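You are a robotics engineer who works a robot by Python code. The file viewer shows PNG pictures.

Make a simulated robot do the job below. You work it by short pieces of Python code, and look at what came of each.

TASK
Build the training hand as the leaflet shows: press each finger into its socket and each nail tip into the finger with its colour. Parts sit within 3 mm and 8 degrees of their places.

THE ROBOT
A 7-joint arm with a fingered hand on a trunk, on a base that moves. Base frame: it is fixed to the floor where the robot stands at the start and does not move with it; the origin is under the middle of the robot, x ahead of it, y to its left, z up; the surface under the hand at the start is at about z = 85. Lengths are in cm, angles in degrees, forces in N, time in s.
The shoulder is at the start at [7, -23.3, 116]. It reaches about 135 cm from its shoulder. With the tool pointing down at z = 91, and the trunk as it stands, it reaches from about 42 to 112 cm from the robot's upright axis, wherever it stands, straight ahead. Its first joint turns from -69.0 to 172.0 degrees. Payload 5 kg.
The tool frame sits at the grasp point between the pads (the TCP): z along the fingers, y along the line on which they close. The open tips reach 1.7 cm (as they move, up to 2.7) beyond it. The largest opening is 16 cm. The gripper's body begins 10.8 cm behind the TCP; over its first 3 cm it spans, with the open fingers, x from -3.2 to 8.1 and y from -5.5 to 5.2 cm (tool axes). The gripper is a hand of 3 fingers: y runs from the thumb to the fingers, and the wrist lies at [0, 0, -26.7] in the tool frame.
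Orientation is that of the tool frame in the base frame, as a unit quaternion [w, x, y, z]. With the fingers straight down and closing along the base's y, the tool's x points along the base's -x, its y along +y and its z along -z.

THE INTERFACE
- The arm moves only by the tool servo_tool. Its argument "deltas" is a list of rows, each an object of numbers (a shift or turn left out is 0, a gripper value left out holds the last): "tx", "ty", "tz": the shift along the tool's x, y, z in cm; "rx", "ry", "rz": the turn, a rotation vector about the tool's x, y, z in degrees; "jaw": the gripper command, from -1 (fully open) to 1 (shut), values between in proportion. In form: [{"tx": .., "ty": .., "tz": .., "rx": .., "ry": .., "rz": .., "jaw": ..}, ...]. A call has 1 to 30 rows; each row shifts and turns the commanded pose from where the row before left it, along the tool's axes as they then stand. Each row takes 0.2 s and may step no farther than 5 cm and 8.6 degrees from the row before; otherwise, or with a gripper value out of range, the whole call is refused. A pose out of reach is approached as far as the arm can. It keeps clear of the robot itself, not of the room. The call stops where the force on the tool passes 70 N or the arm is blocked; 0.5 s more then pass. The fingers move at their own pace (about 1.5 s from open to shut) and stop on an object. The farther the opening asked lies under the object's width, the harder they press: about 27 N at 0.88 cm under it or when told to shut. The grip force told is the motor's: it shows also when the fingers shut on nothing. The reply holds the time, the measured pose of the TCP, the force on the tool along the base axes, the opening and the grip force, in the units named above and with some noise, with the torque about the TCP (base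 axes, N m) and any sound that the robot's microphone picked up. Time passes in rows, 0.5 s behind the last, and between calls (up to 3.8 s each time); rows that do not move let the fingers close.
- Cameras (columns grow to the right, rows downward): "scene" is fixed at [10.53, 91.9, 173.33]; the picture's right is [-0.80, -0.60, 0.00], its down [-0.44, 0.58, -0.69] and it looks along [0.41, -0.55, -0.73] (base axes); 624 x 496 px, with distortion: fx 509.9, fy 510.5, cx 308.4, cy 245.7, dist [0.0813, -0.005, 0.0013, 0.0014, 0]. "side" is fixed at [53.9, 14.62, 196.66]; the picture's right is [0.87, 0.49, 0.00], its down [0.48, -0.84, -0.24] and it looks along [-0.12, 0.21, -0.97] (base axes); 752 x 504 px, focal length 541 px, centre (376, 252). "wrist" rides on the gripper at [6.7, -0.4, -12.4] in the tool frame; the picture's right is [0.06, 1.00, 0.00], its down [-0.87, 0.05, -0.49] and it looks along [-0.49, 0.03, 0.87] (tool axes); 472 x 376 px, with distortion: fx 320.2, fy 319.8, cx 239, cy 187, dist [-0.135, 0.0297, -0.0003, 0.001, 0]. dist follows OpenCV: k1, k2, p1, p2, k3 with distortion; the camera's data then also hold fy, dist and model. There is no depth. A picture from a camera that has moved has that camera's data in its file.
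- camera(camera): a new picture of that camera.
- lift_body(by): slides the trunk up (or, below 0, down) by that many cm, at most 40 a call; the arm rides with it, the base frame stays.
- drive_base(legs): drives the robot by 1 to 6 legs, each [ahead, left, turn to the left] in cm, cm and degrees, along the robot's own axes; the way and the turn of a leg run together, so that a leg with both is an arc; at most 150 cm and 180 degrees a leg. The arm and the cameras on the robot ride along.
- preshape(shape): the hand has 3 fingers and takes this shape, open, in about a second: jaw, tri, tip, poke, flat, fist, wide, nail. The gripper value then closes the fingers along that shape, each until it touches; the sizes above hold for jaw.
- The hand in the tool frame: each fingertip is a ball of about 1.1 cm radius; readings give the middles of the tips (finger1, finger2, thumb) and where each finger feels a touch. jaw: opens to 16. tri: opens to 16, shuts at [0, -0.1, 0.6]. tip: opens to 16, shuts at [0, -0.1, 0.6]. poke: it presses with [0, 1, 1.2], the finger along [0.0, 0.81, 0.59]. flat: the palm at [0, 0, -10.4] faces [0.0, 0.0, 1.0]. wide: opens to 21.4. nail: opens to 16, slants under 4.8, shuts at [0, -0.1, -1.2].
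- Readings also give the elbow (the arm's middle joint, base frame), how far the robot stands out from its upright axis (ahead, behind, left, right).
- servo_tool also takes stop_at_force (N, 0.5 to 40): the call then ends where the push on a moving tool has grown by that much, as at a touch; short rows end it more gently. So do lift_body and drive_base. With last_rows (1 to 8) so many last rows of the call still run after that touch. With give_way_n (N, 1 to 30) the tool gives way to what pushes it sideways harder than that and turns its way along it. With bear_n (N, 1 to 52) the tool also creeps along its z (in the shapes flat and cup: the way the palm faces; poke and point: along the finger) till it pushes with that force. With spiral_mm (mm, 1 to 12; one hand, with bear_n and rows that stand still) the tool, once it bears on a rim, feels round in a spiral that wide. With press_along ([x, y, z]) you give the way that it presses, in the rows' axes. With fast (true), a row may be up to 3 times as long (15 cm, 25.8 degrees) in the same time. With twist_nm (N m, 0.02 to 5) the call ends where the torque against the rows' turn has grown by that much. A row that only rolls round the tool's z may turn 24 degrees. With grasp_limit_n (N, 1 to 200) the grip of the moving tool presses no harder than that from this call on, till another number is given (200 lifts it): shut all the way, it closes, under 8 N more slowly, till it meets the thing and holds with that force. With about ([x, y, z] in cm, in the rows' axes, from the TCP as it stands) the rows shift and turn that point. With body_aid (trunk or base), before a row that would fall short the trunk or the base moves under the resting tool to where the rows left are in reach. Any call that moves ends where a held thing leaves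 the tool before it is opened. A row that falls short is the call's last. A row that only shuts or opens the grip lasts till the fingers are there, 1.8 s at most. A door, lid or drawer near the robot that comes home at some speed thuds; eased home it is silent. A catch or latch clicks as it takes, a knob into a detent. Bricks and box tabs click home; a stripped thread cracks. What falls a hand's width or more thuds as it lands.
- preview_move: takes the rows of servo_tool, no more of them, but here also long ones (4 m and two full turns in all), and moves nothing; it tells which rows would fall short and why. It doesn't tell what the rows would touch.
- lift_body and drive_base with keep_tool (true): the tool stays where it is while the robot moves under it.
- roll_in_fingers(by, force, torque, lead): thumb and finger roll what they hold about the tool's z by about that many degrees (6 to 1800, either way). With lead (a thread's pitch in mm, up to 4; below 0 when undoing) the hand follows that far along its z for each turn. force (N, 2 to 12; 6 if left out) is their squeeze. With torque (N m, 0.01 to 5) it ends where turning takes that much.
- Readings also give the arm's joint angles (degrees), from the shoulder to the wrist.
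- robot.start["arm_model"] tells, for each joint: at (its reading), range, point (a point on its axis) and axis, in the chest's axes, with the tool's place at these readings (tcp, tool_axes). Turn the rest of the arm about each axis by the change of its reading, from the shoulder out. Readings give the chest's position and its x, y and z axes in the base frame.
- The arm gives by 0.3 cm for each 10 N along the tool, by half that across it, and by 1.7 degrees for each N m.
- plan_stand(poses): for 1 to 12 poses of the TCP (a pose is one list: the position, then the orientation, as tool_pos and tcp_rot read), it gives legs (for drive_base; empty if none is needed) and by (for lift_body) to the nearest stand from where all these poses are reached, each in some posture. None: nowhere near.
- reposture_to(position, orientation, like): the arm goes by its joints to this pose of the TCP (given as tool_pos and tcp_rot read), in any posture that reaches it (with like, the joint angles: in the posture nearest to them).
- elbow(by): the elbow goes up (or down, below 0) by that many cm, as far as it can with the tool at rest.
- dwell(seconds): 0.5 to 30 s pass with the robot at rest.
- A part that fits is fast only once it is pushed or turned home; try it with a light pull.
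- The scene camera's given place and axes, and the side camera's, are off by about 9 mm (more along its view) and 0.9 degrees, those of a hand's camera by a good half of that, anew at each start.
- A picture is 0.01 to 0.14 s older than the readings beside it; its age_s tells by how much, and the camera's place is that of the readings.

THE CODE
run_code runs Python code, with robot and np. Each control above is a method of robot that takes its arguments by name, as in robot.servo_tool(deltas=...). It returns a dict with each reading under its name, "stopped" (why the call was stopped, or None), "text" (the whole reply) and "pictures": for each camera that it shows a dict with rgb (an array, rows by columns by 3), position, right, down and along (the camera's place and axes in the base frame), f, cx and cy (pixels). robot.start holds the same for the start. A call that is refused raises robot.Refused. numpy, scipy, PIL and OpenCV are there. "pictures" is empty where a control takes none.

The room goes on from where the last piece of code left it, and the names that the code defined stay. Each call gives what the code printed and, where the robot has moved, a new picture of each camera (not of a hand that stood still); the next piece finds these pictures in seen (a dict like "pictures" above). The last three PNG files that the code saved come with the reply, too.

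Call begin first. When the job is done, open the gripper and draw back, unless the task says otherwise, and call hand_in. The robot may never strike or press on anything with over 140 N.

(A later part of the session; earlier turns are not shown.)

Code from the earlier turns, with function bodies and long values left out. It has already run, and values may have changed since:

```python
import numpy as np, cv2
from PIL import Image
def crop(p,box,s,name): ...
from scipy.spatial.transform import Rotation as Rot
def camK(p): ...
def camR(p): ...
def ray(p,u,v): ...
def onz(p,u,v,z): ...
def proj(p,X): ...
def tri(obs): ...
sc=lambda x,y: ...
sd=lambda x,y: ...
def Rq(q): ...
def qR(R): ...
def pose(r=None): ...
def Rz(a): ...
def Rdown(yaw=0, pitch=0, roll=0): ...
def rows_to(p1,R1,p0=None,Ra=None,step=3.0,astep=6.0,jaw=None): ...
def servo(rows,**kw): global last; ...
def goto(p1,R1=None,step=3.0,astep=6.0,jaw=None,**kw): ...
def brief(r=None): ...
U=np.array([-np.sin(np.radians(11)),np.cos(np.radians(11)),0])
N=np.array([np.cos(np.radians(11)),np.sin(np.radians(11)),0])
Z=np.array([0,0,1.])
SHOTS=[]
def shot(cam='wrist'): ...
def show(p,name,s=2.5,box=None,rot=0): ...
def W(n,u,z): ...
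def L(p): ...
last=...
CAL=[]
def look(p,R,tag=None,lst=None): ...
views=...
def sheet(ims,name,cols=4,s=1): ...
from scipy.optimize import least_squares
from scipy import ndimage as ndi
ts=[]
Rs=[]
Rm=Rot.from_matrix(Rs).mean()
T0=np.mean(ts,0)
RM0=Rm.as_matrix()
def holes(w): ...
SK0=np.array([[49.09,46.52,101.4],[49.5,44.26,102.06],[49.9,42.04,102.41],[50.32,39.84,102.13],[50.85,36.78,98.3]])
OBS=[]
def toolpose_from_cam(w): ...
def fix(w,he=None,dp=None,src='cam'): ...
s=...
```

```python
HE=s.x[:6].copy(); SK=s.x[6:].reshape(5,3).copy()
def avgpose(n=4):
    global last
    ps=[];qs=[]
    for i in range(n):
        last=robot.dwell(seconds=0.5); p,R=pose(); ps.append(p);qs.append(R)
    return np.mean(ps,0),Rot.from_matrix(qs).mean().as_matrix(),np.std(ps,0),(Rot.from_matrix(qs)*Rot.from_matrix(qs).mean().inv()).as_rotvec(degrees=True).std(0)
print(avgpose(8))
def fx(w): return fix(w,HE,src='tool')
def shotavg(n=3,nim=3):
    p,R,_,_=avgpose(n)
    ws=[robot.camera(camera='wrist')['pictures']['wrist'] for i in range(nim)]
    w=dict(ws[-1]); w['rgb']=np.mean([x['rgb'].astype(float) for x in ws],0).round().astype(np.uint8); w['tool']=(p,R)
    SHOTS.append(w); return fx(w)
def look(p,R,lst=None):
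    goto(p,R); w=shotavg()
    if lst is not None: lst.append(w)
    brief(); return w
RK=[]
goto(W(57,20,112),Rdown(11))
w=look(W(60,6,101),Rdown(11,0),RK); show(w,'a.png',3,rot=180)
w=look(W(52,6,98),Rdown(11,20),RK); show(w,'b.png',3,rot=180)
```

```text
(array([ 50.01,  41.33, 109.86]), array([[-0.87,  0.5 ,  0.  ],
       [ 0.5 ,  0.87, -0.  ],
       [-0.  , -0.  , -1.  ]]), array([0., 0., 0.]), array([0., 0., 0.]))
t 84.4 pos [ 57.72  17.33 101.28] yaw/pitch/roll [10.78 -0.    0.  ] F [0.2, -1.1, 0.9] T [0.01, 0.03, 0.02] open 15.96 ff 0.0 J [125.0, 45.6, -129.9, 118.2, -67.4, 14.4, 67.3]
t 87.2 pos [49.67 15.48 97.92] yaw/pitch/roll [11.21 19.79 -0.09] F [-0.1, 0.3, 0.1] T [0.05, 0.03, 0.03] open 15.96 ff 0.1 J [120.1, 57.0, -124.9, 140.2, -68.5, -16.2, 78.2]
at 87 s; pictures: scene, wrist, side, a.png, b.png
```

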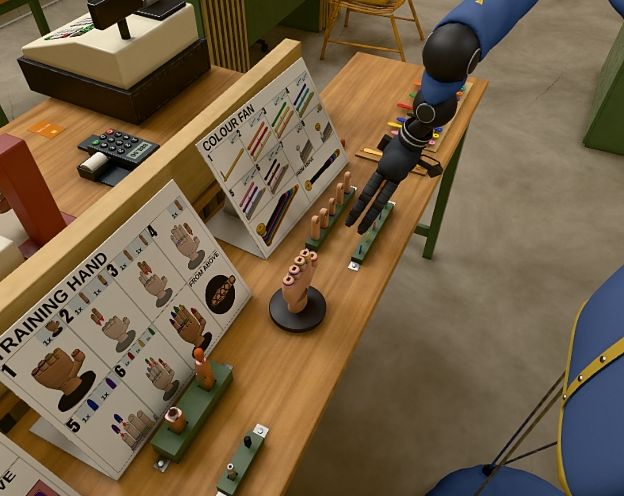

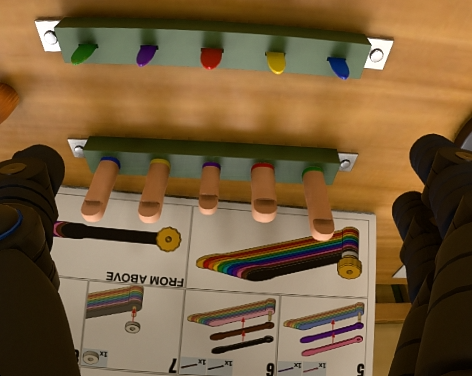

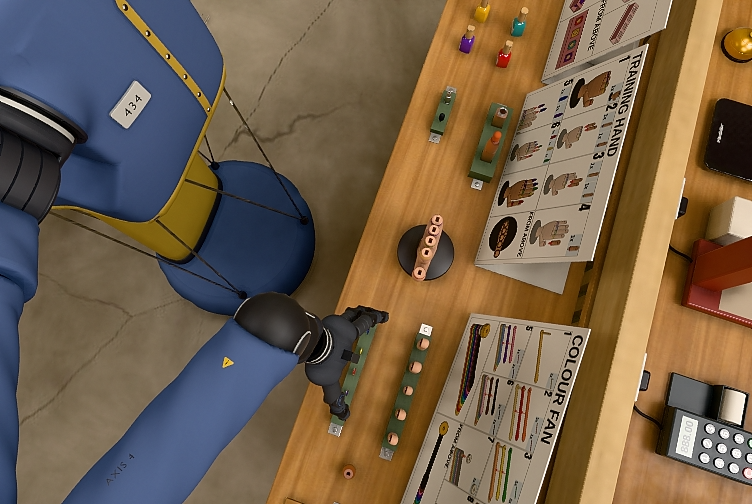

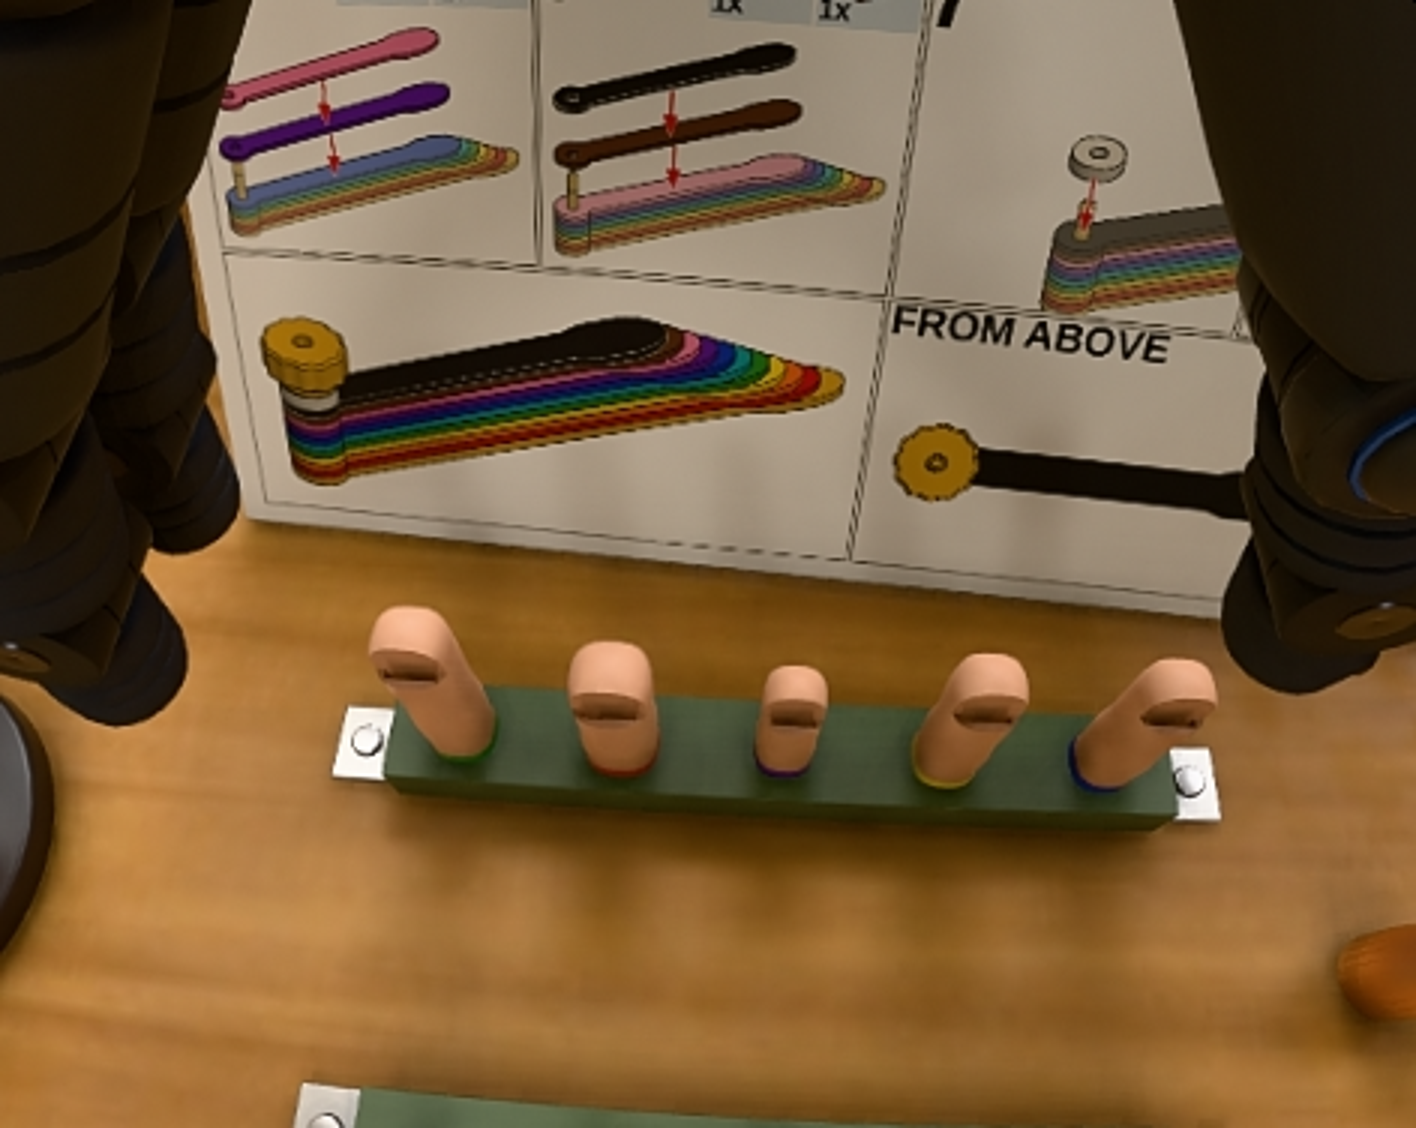

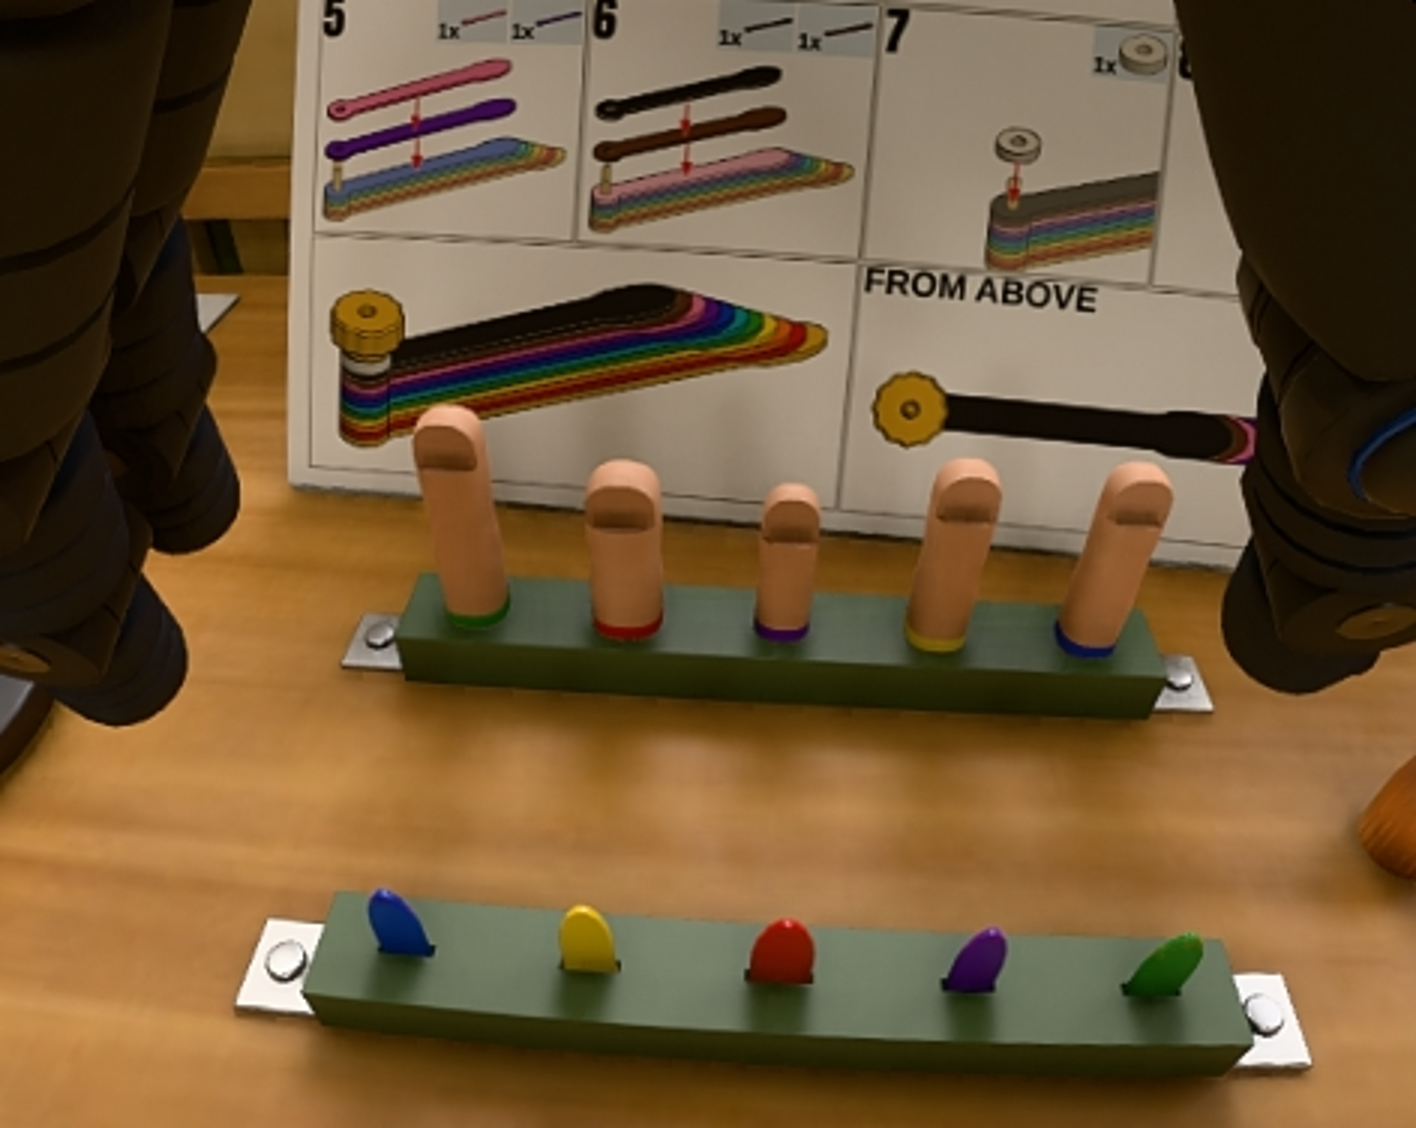

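```python
def campose(c,R): return W(*c)-R@(T0+HE[:3])
def shotavg(nim=3):
    ws=[robot.camera(camera='wrist')['pictures']['wrist'] for i in range(nim)]
    w=dict(ws[-1]); w['rgb']=np.mean([x['rgb'].astype(float) for x in ws],0).round().astype(np.uint8); w['tool']=pose()
    SHOTS.append(w); return fx(w)
def look(p,R,lst=None):
    goto(p,R); servo([{}]); w=shotavg()
    if lst is not None: lst.append(w)
    brief(); return w
for p,R in [(W(52,6,92),Rdown(11,45)),(W(52,6,92),Rdown(11,35))]:
    print(robot.preview_move(deltas=rows_to(p,R))['text'])
a,b=RK[0],RK[1]
un=lambda x,y:(472-x/3-.5,376-y/3-.5)
for n,x,y in [('screwL',(366,740),(379,635)),('screwR',(1189,781),(1180,678)),('rack FL top',(385,776),(397,644)),('rack FR top',(1176,815),(1165,681)),('green top',(408,612),(447,407))]:
    X,e=tri([(a,*un(*x)),(b,*un(*y))]);print(n,L(X),e)
```

```text
would fall short: row 3, 4, 5 (row 3: joint 3, 4 at its end (1 is at the shoulder); short by 0.6 cm and 3.0 degrees; the last pose is in reach with the trunk moved by 5.0 cm; with body_aid the robot looks for a place from which the rows are in reach)
fingertips at the last pose, as now bent (base frame): [[47.7, 24.8, 90.4], [49.8, 25.2, 92.5], [52.2, 7.0, 91.5]]
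every row is in reach
fingertips at the last pose, as now bent (base frame): [[47.5, 24.8, 90.5], [49.9, 25.2, 92.2], [52.1, 7.0, 91.5]]
screwL [62.4  16.67 85.16] [0.057, 0.057]
screwR [62.2  -9.   85.15] [0.129, 0.129]
rack FL top [60.98 15.43 86.29] [0.061, 0.061]
rack FR top [60.73 -7.62 86.55] [0.064, 0.064]
green top [62.85 13.15 93.55] [0.009, 0.009]
at 87 s; pictures: scene, wrist, side
```

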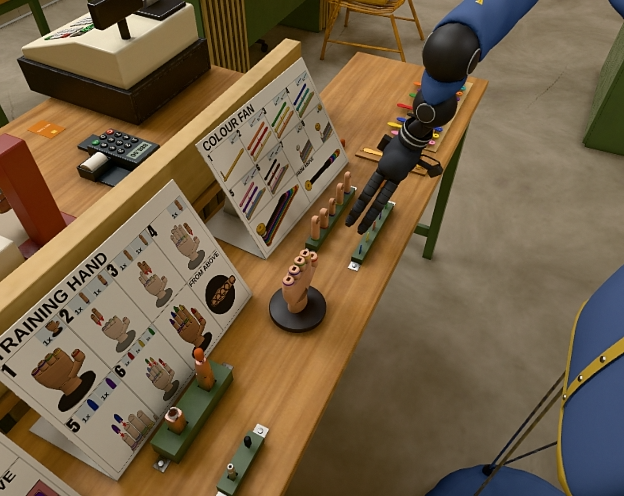

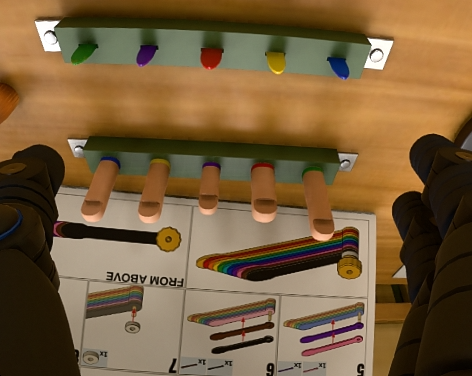

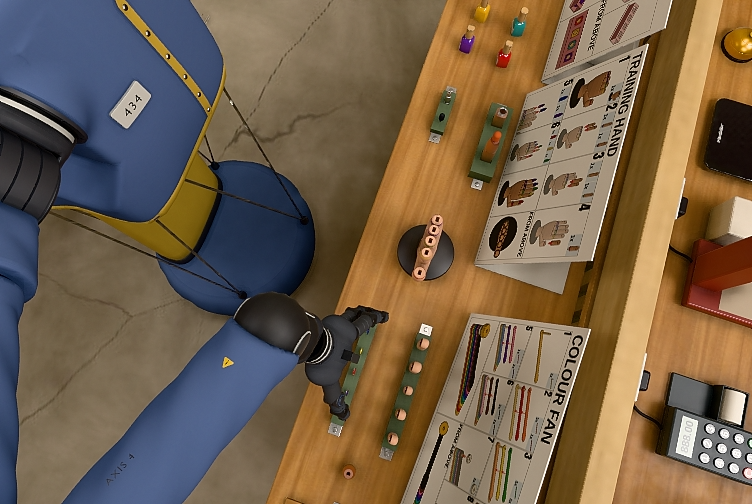

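```python
w=look(W(56,9,94),Rdown(11,35),RK); show(w,'a.png',4,box=(70,40,420,290),rot=180)
w=look(W(56,0,94),Rdown(11,35),RK); show(w,'b.png',4,box=(70,40,420,290),rot=180)
w=look(W(62.3,4,98.5),Rdown(11,-10),RK); show(w,'c.png',3.4,box=(20,20,450,250),rot=180)
```

```text
t 88.6 pos [53.55 19.52 93.89] yaw/pitch/roll [10.81 35.09  0.07] F [0.0, -0.1, -0.5] T [0.02, 0.05, 0.0] open 15.96 ff 0.1 J [108.3, 53.9, -122.9, 140.6, -64.8, -41.5, 80.3]
t 90.5 pos [54.87 10.91 93.84] yaw/pitch/roll [11.45 35.2  -0.38] F [0.2, 1.1, -0.6] T [-0.01, -0.01, -0.02] open 15.96 ff 0.1 J [109.1, 69.5, -122.8, 139.0, -58.6, -38.7, 59.5]
t 93.8 pos [60.37 15.7  98.86] yaw/pitch/roll [10.95 -9.9   0.14] F [0.7, 0.3, -0.2] T [-0.02, -0.01, 0.0] open 15.96 ff 0.1 J [115.4, 44.9, -122.5, 106.6, -77.1, 21.3, 57.3]
at 94 s; pictures: scene, wrist, side, a.png, b.png, c.png
```

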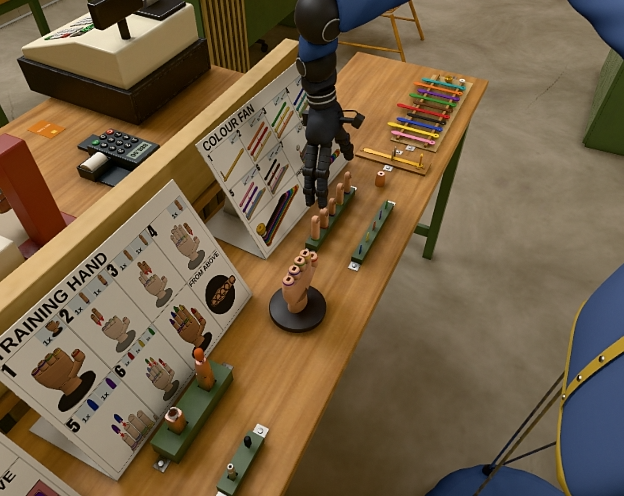

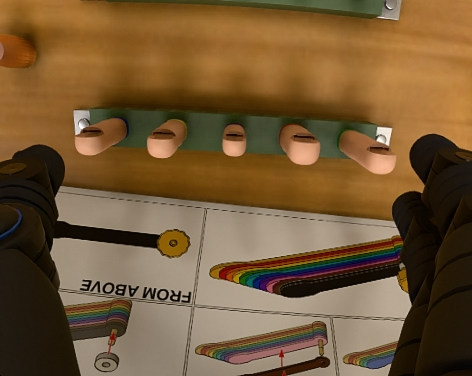

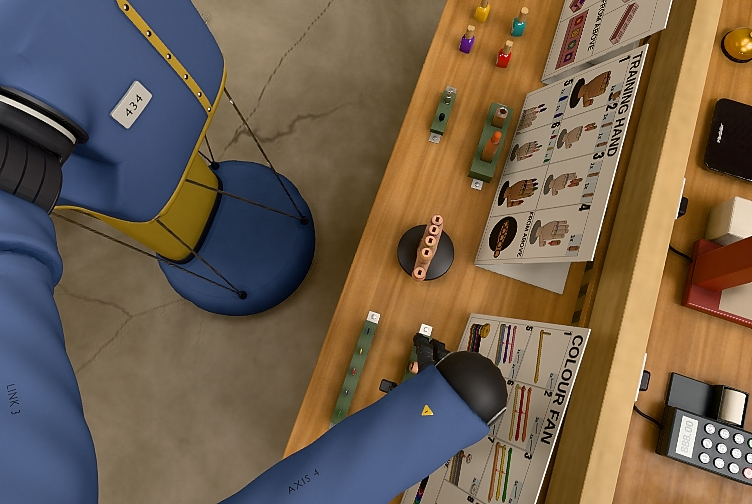

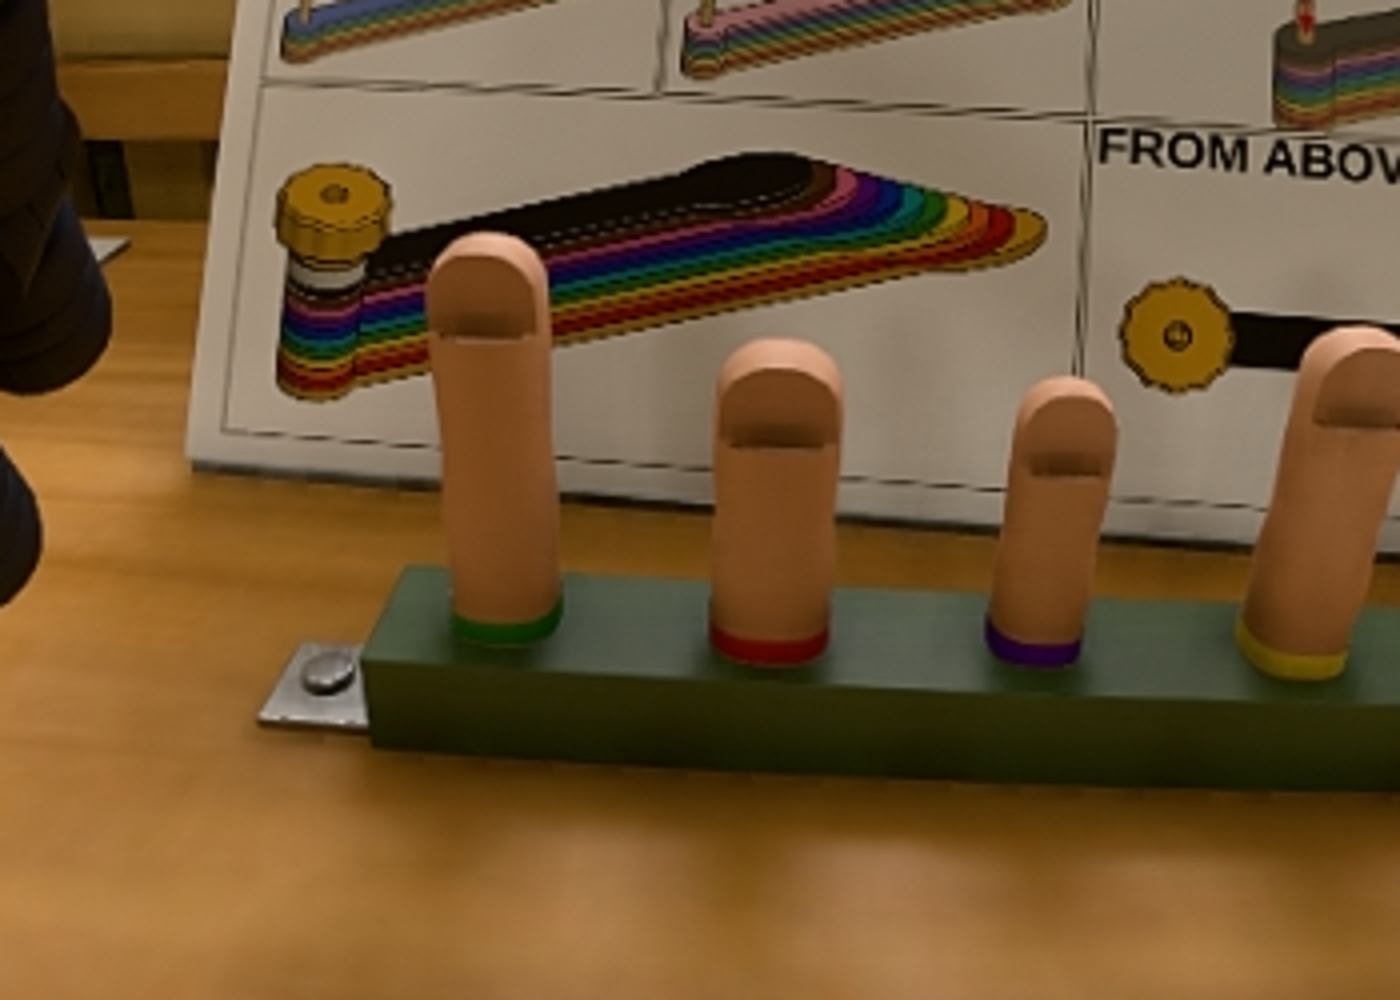

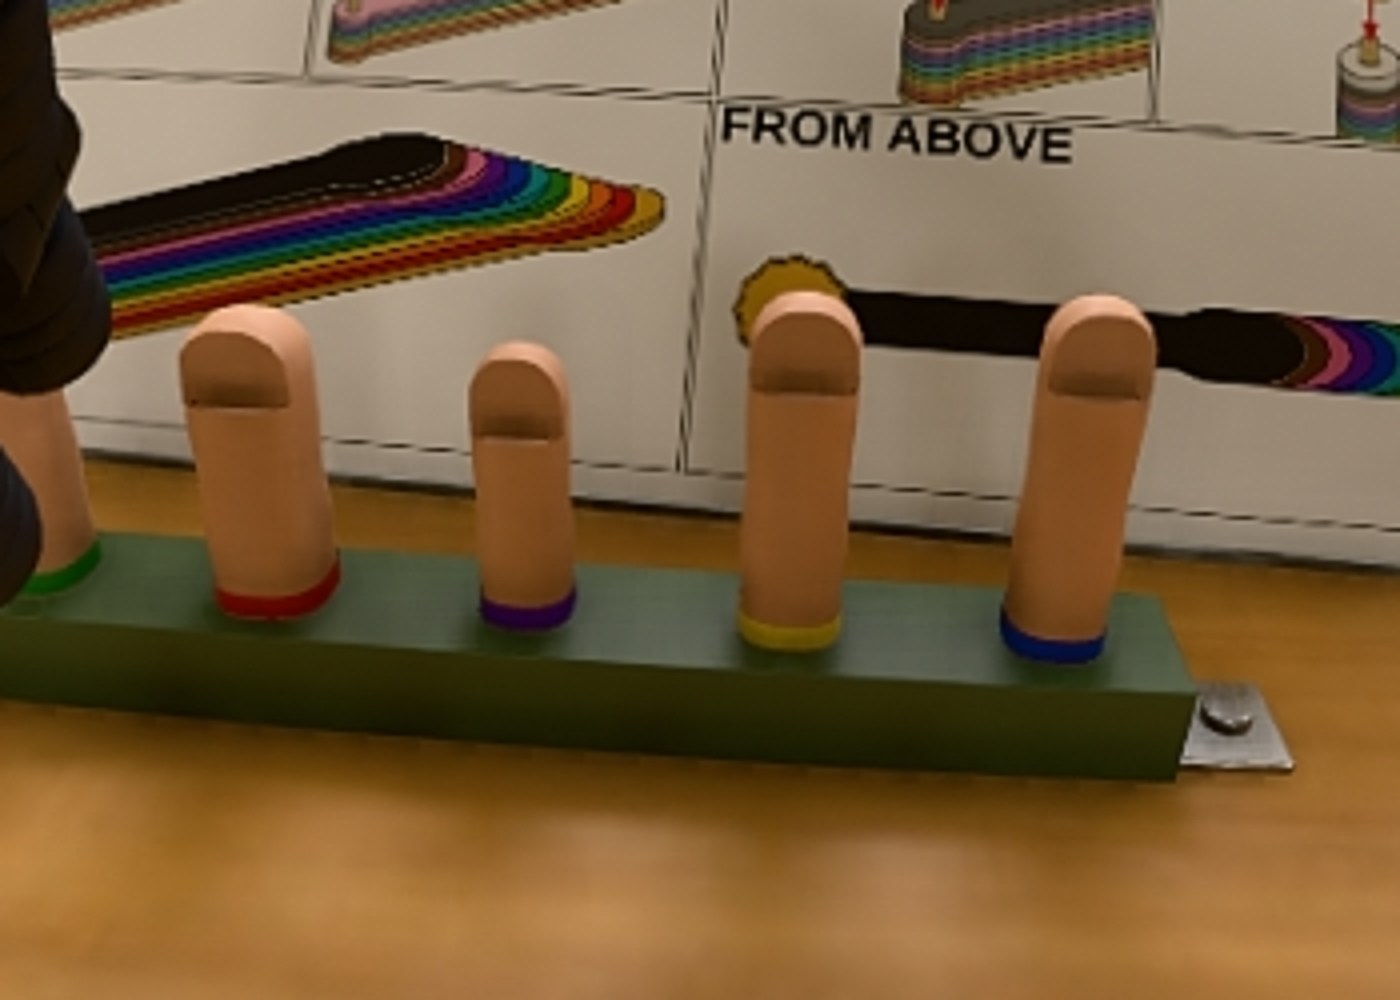

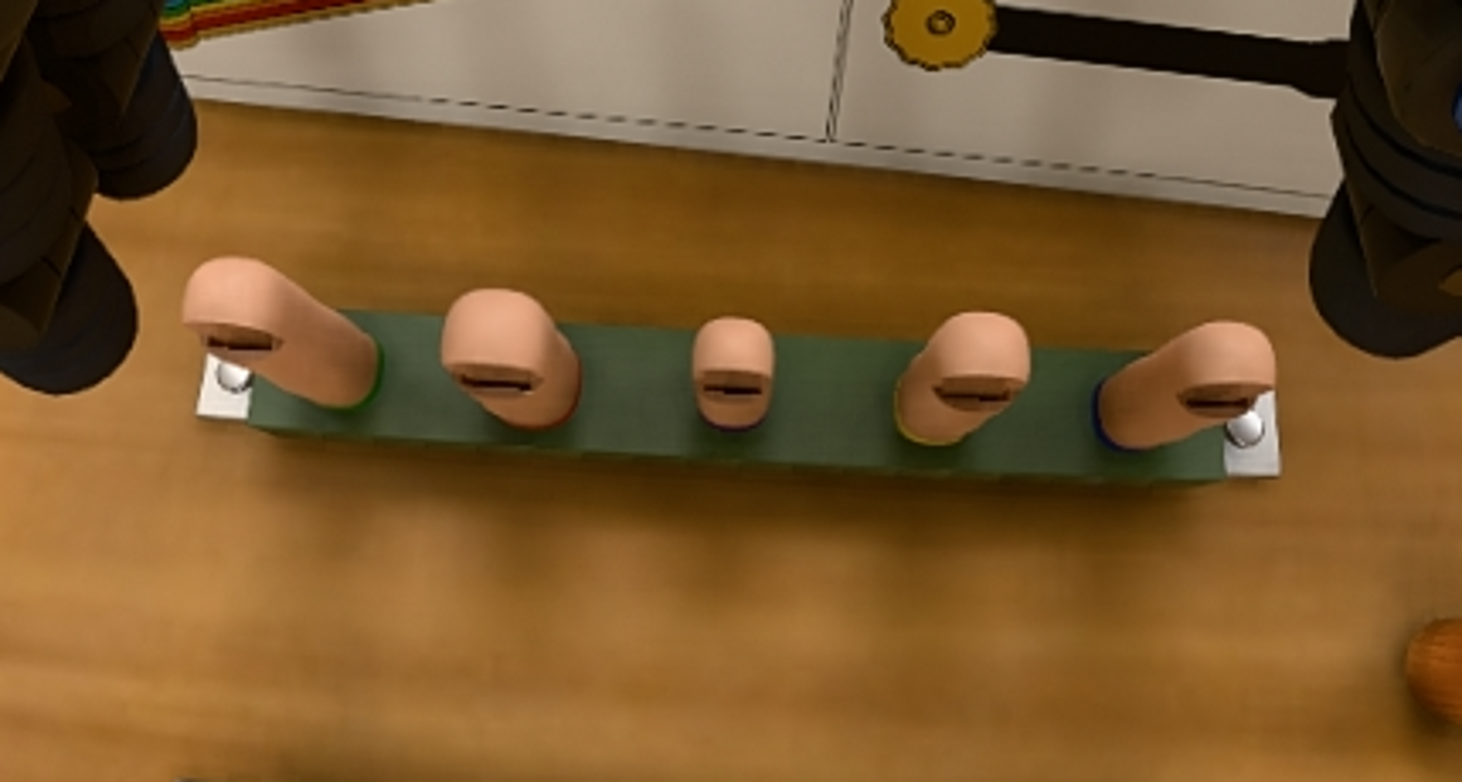

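```python
from PIL import ImageDraw
def rect(w,plane,val,ra,rb,s=100,grid=1.0,lab=True):
    # plane 'z': horizontal axis -u (left = +u), vertical n up ; 'n': horizontal -u, vertical z ; 'u': horizontal n, vertical z
    a=np.arange(int((ra[1]-ra[0])*s))/s; b=rb[1]-np.arange(int((rb[1]-rb[0])*s))/s
    a=(ra[0]+a) if plane=='u' else (ra[1]-a)
    A,B=np.meshgrid(a,b); V=np.full_like(A,val)
    n,u,z={'z':(B,A,V),'n':(V,A,B),'u':(A,V,B)}[plane]
    X=n[...,None]*N+u[...,None]*U+z[...,None]*Z
    Y=(X-w['position'])@camR(w).T; x=Y[...,0]/Y[...,2];y=Y[...,1]/Y[...,2]
    K,d=camK(w);r2=x*x+y*y;k=1+d[0]*r2+d[1]*r2*r2
    xd=x*k+2*d[2]*x*y+d[3]*(r2+2*x*x);yd=y*k+d[2]*(r2+2*y*y)+2*d[3]*x*y
    im=cv2.remap(w['rgb'],(xd*K[0,0]+K[0,2]).astype(np.float32),(yd*K[1,1]+K[1,2]).astype(np.float32),cv2.INTER_CUBIC)
    if not grid: return im
    I=Image.fromarray(im);dr=ImageDraw.Draw(I,'RGBA')
    for g in np.arange(np.ceil(ra[0]/grid)*grid,ra[1],grid):
        xx=(g-ra[0])*s if plane=='u' else (ra[1]-g)*s
        dr.line([(xx,0),(xx,I.height)],fill=(0,255,255,90)); dr.text((xx+2,2),'%g'%round(g,2),fill=(255,255,255,255))
    for g in np.arange(np.ceil(rb[0]/grid)*grid,rb[1],grid):
        yy=(rb[1]-g)*s; dr.line([(0,yy),(I.width,yy)],fill=(0,255,255,90)); dr.text((2,yy-11),'%g'%round(g,2),fill=(255,255,255,255))
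    return np.array(I)
def save(im,name): Image.fromarray(im).save(name)
NL=[]
goto(W(56,4,100),Rdown(11,0))
w=look(W(50.5,7,92.5),Rdown(11,20),NL)
w=look(W(50.5,0,93),Rdown(11,20),NL)
w=look(W(51,4,92.5),Rdown(11,-15),NL)
for i,nm in enumerate('abc'): show(NL[i],nm+'.png',3.4,box=(20,20,450,250),rot=180)
```

```text
t 96.6 pos [48.22 16.34 92.37] yaw/pitch/roll [11.25 19.77 -0.33] F [-0.3, -0.2, 0.3] T [0.03, 0.03, 0.01] open 15.96 ff 0.0 J [112.1, 55.5, -125.2, 140.3, -66.8, -24.3, 79.2]
t 98.0 pos [49.46  9.66 93.  ] yaw/pitch/roll [11.03 20.05  0.27] F [-0.2, 0.3, 0.5] T [-0.05, -0.01, 0.02] open 15.96 ff 0.1 J [113.5, 67.1, -124.6, 138.8, -67.0, -22.2, 66.7]
t 101.5 pos [49.37 13.6  92.31] yaw/pitch/roll [ 11.22 -14.67  -0.06] F [-0.2, -0.1, 0.8] T [0.04, 0.02, -0.03] open 15.96 ff 0.1 J [111.6, 49.8, -123.3, 118.6, -75.6, 17.4, 64.2]
at 101 s; pictures: scene, wrist, side, a.png, b.png, c.png
```

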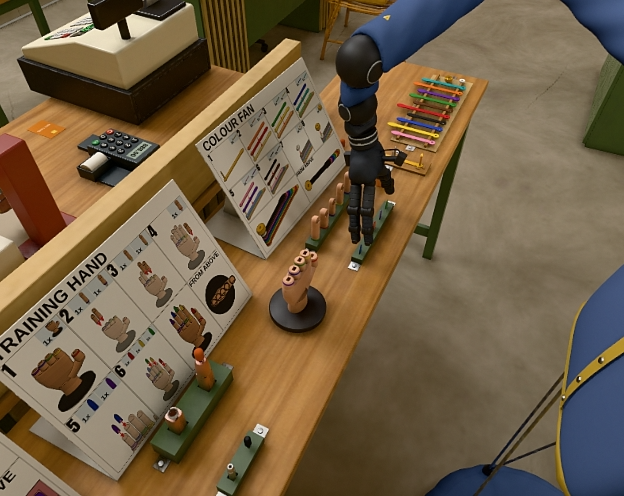

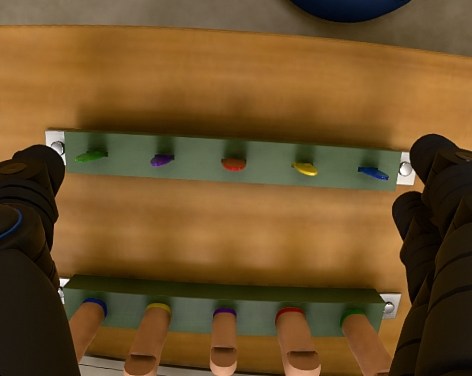

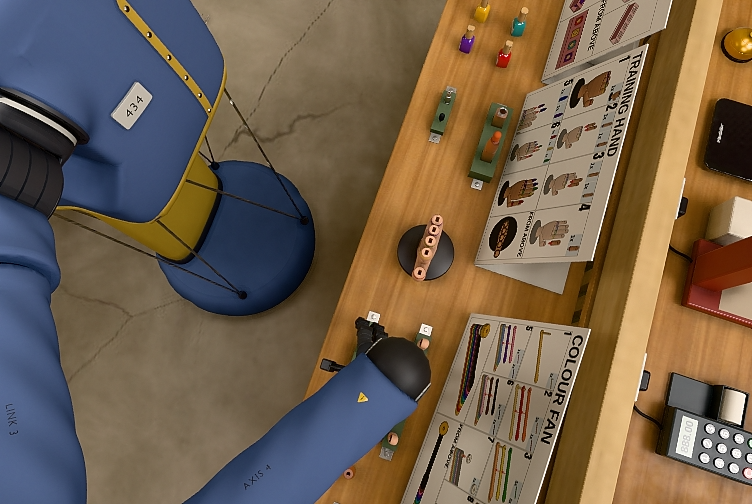

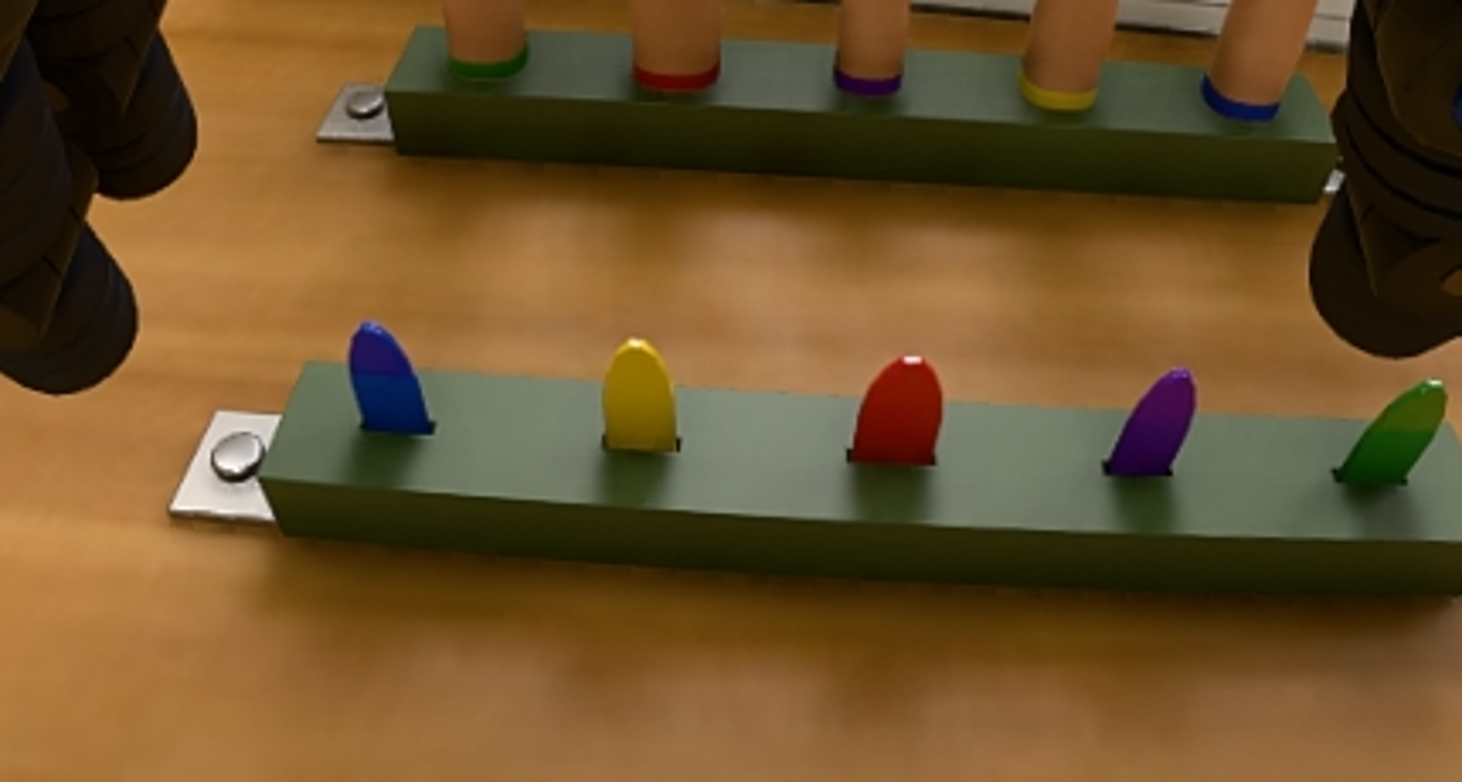

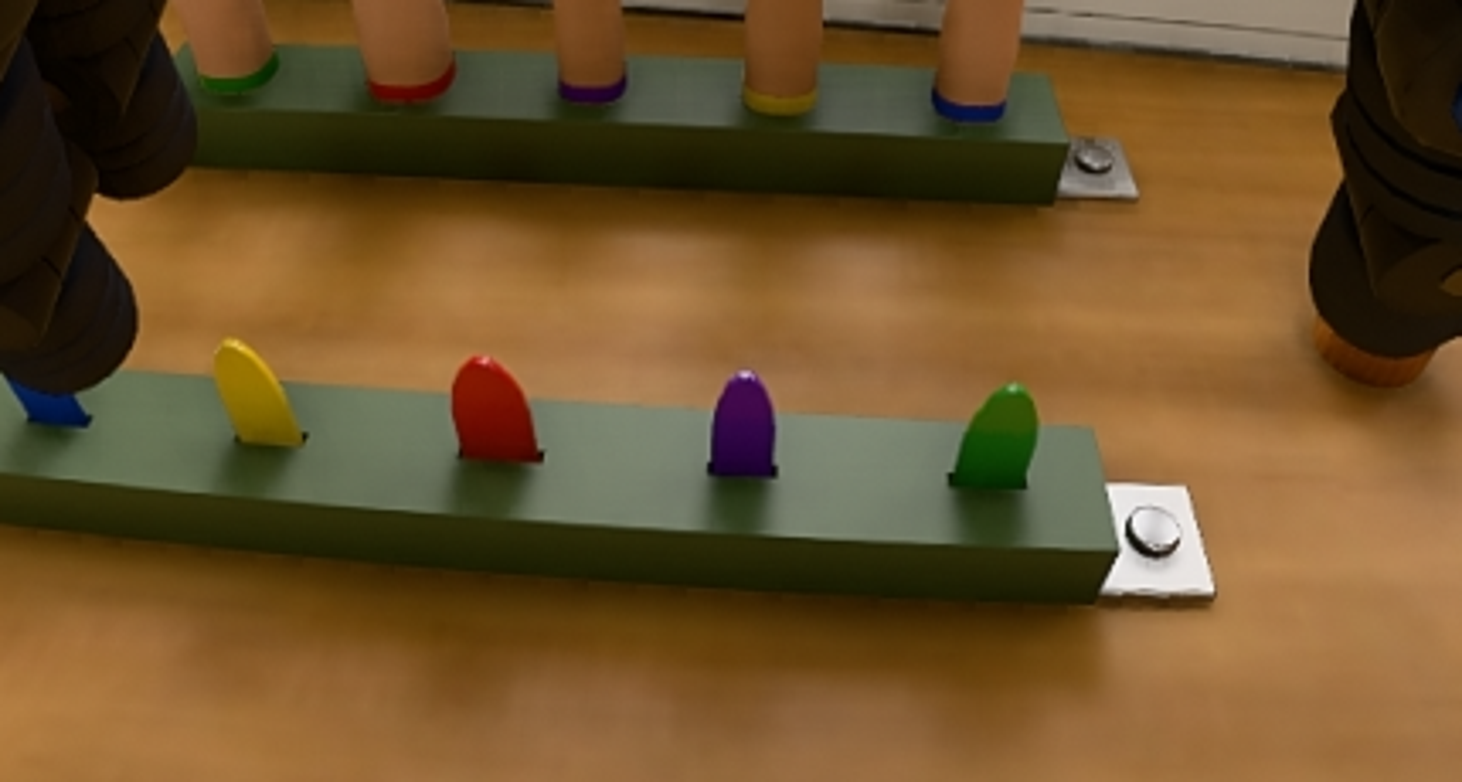

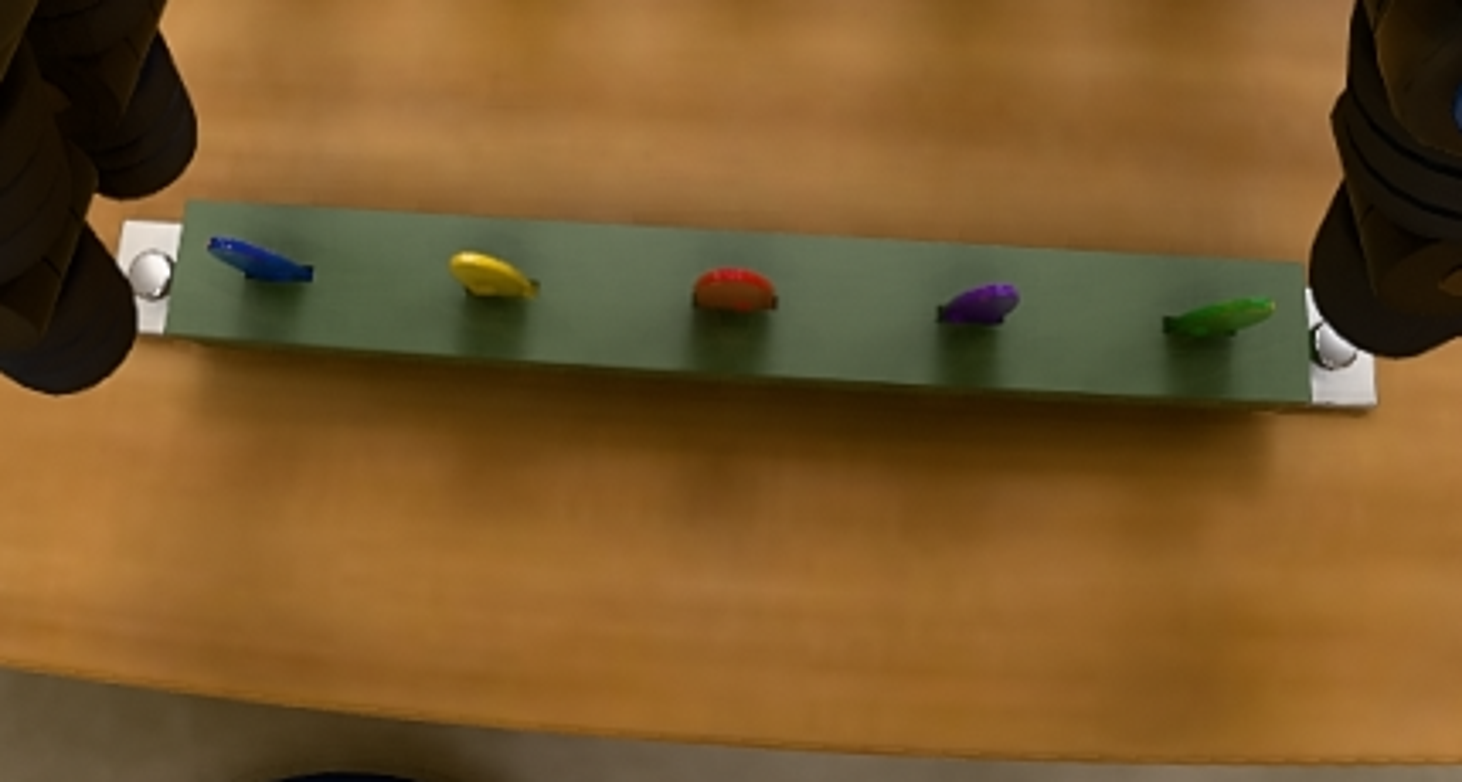

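```python
def un2(x,y,box=(20,20,450,250),s=3.4): return (box[2]-x/s-.5,box[3]-y/s-.5)
for n,pts in [('blue tip',[(369,323),None,(216,243)]),('yel tip',[(635,340),(231,340),(461,257)]),('red tip',[(911,357),(482,357),(735,273)]),('pur tip',[(1180,370),(745,371),(1004,289)]),('grn tip',[(1434,381),(1013,383),(1268,303)]),
  ('red FL',[(848,462),(458,458),(693,307)]),('red FR',[(936,465),(543,462),(777,309)]),('pur FL',[(1104,474),(708,475),(937,322)]),('grn FL',[(1334,481),(949,485),(1164,332)]),('blue FR',[(433,434),(88,427),(312,281)]),('rack FL',[(259,476),None,(166,333)]),('rack FR',[None,(1118,550),(1310,402)])]:
    X,e=tri([(w,*un2(*q)) for w,q in zip(NL,pts) if q]);print(n,L(X),e)
goto(W(54,4,102),Rdown(11,0))
goto(W(56,0,102),Rdown(101,0))
E=[]
w=look(W(55,-4,99),Rdown(101,15),E); show(w,'a.png',3)
w=look(W(61.5,-4,99),Rdown(101,15),E); show(w,'b.png',3)
```

```text
blue tip [51.03 12.23 89.39] [0.076, 0.076]
yel tip [51.1   8.16 89.32] [0.089, 0.113, 0.071]
red tip [51.08  3.98 89.29] [0.132, 0.084, 0.101]
pur tip [51.03 -0.14 89.34] [0.136, 0.074, 0.108]
grn tip [50.97 -4.27 89.4 ] [0.139, 0.055, 0.13]
red FL [50.92  4.7  86.83] [0.11, 0.074, 0.085]
red FR [50.97  3.23 86.8 ] [0.114, 0.074, 0.09]
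pur FL [50.89  0.42 86.83] [0.122, 0.073, 0.092]
grn FL [50.89 -3.64 86.83] [0.129, 0.074, 0.098]
blue FR [50.99 11.6  86.82] [0.104, 0.068, 0.08]
rack FL [49.83 14.25 86.85] [0.087, 0.087]
rack FR [49.65 -6.28 87.02] [0.008, 0.008]
t 108.2 pos [54.78  6.43 98.9 ] yaw/pitch/roll [100.74  15.14   0.46] F [-0.4, 0.0, 0.9] T [0.02, -0.01, 0.02] open 15.96 ff 0.1 J [122.4, 68.2, -126.0, 118.4, -68.5, 17.5, -40.1]
t 109.6 pos [61.12  7.85 98.92] yaw/pitch/roll [100.96  15.02   0.03] F [0.4, 0.8, 0.1] T [0.01, 0.03, 0.0] open 15.96 ff 0.1 J [119.5, 62.6, -125.3, 110.3, -66.3, 19.4, -42.5]
at 110 s; pictures: scene, wrist, side, a.png, b.png
```

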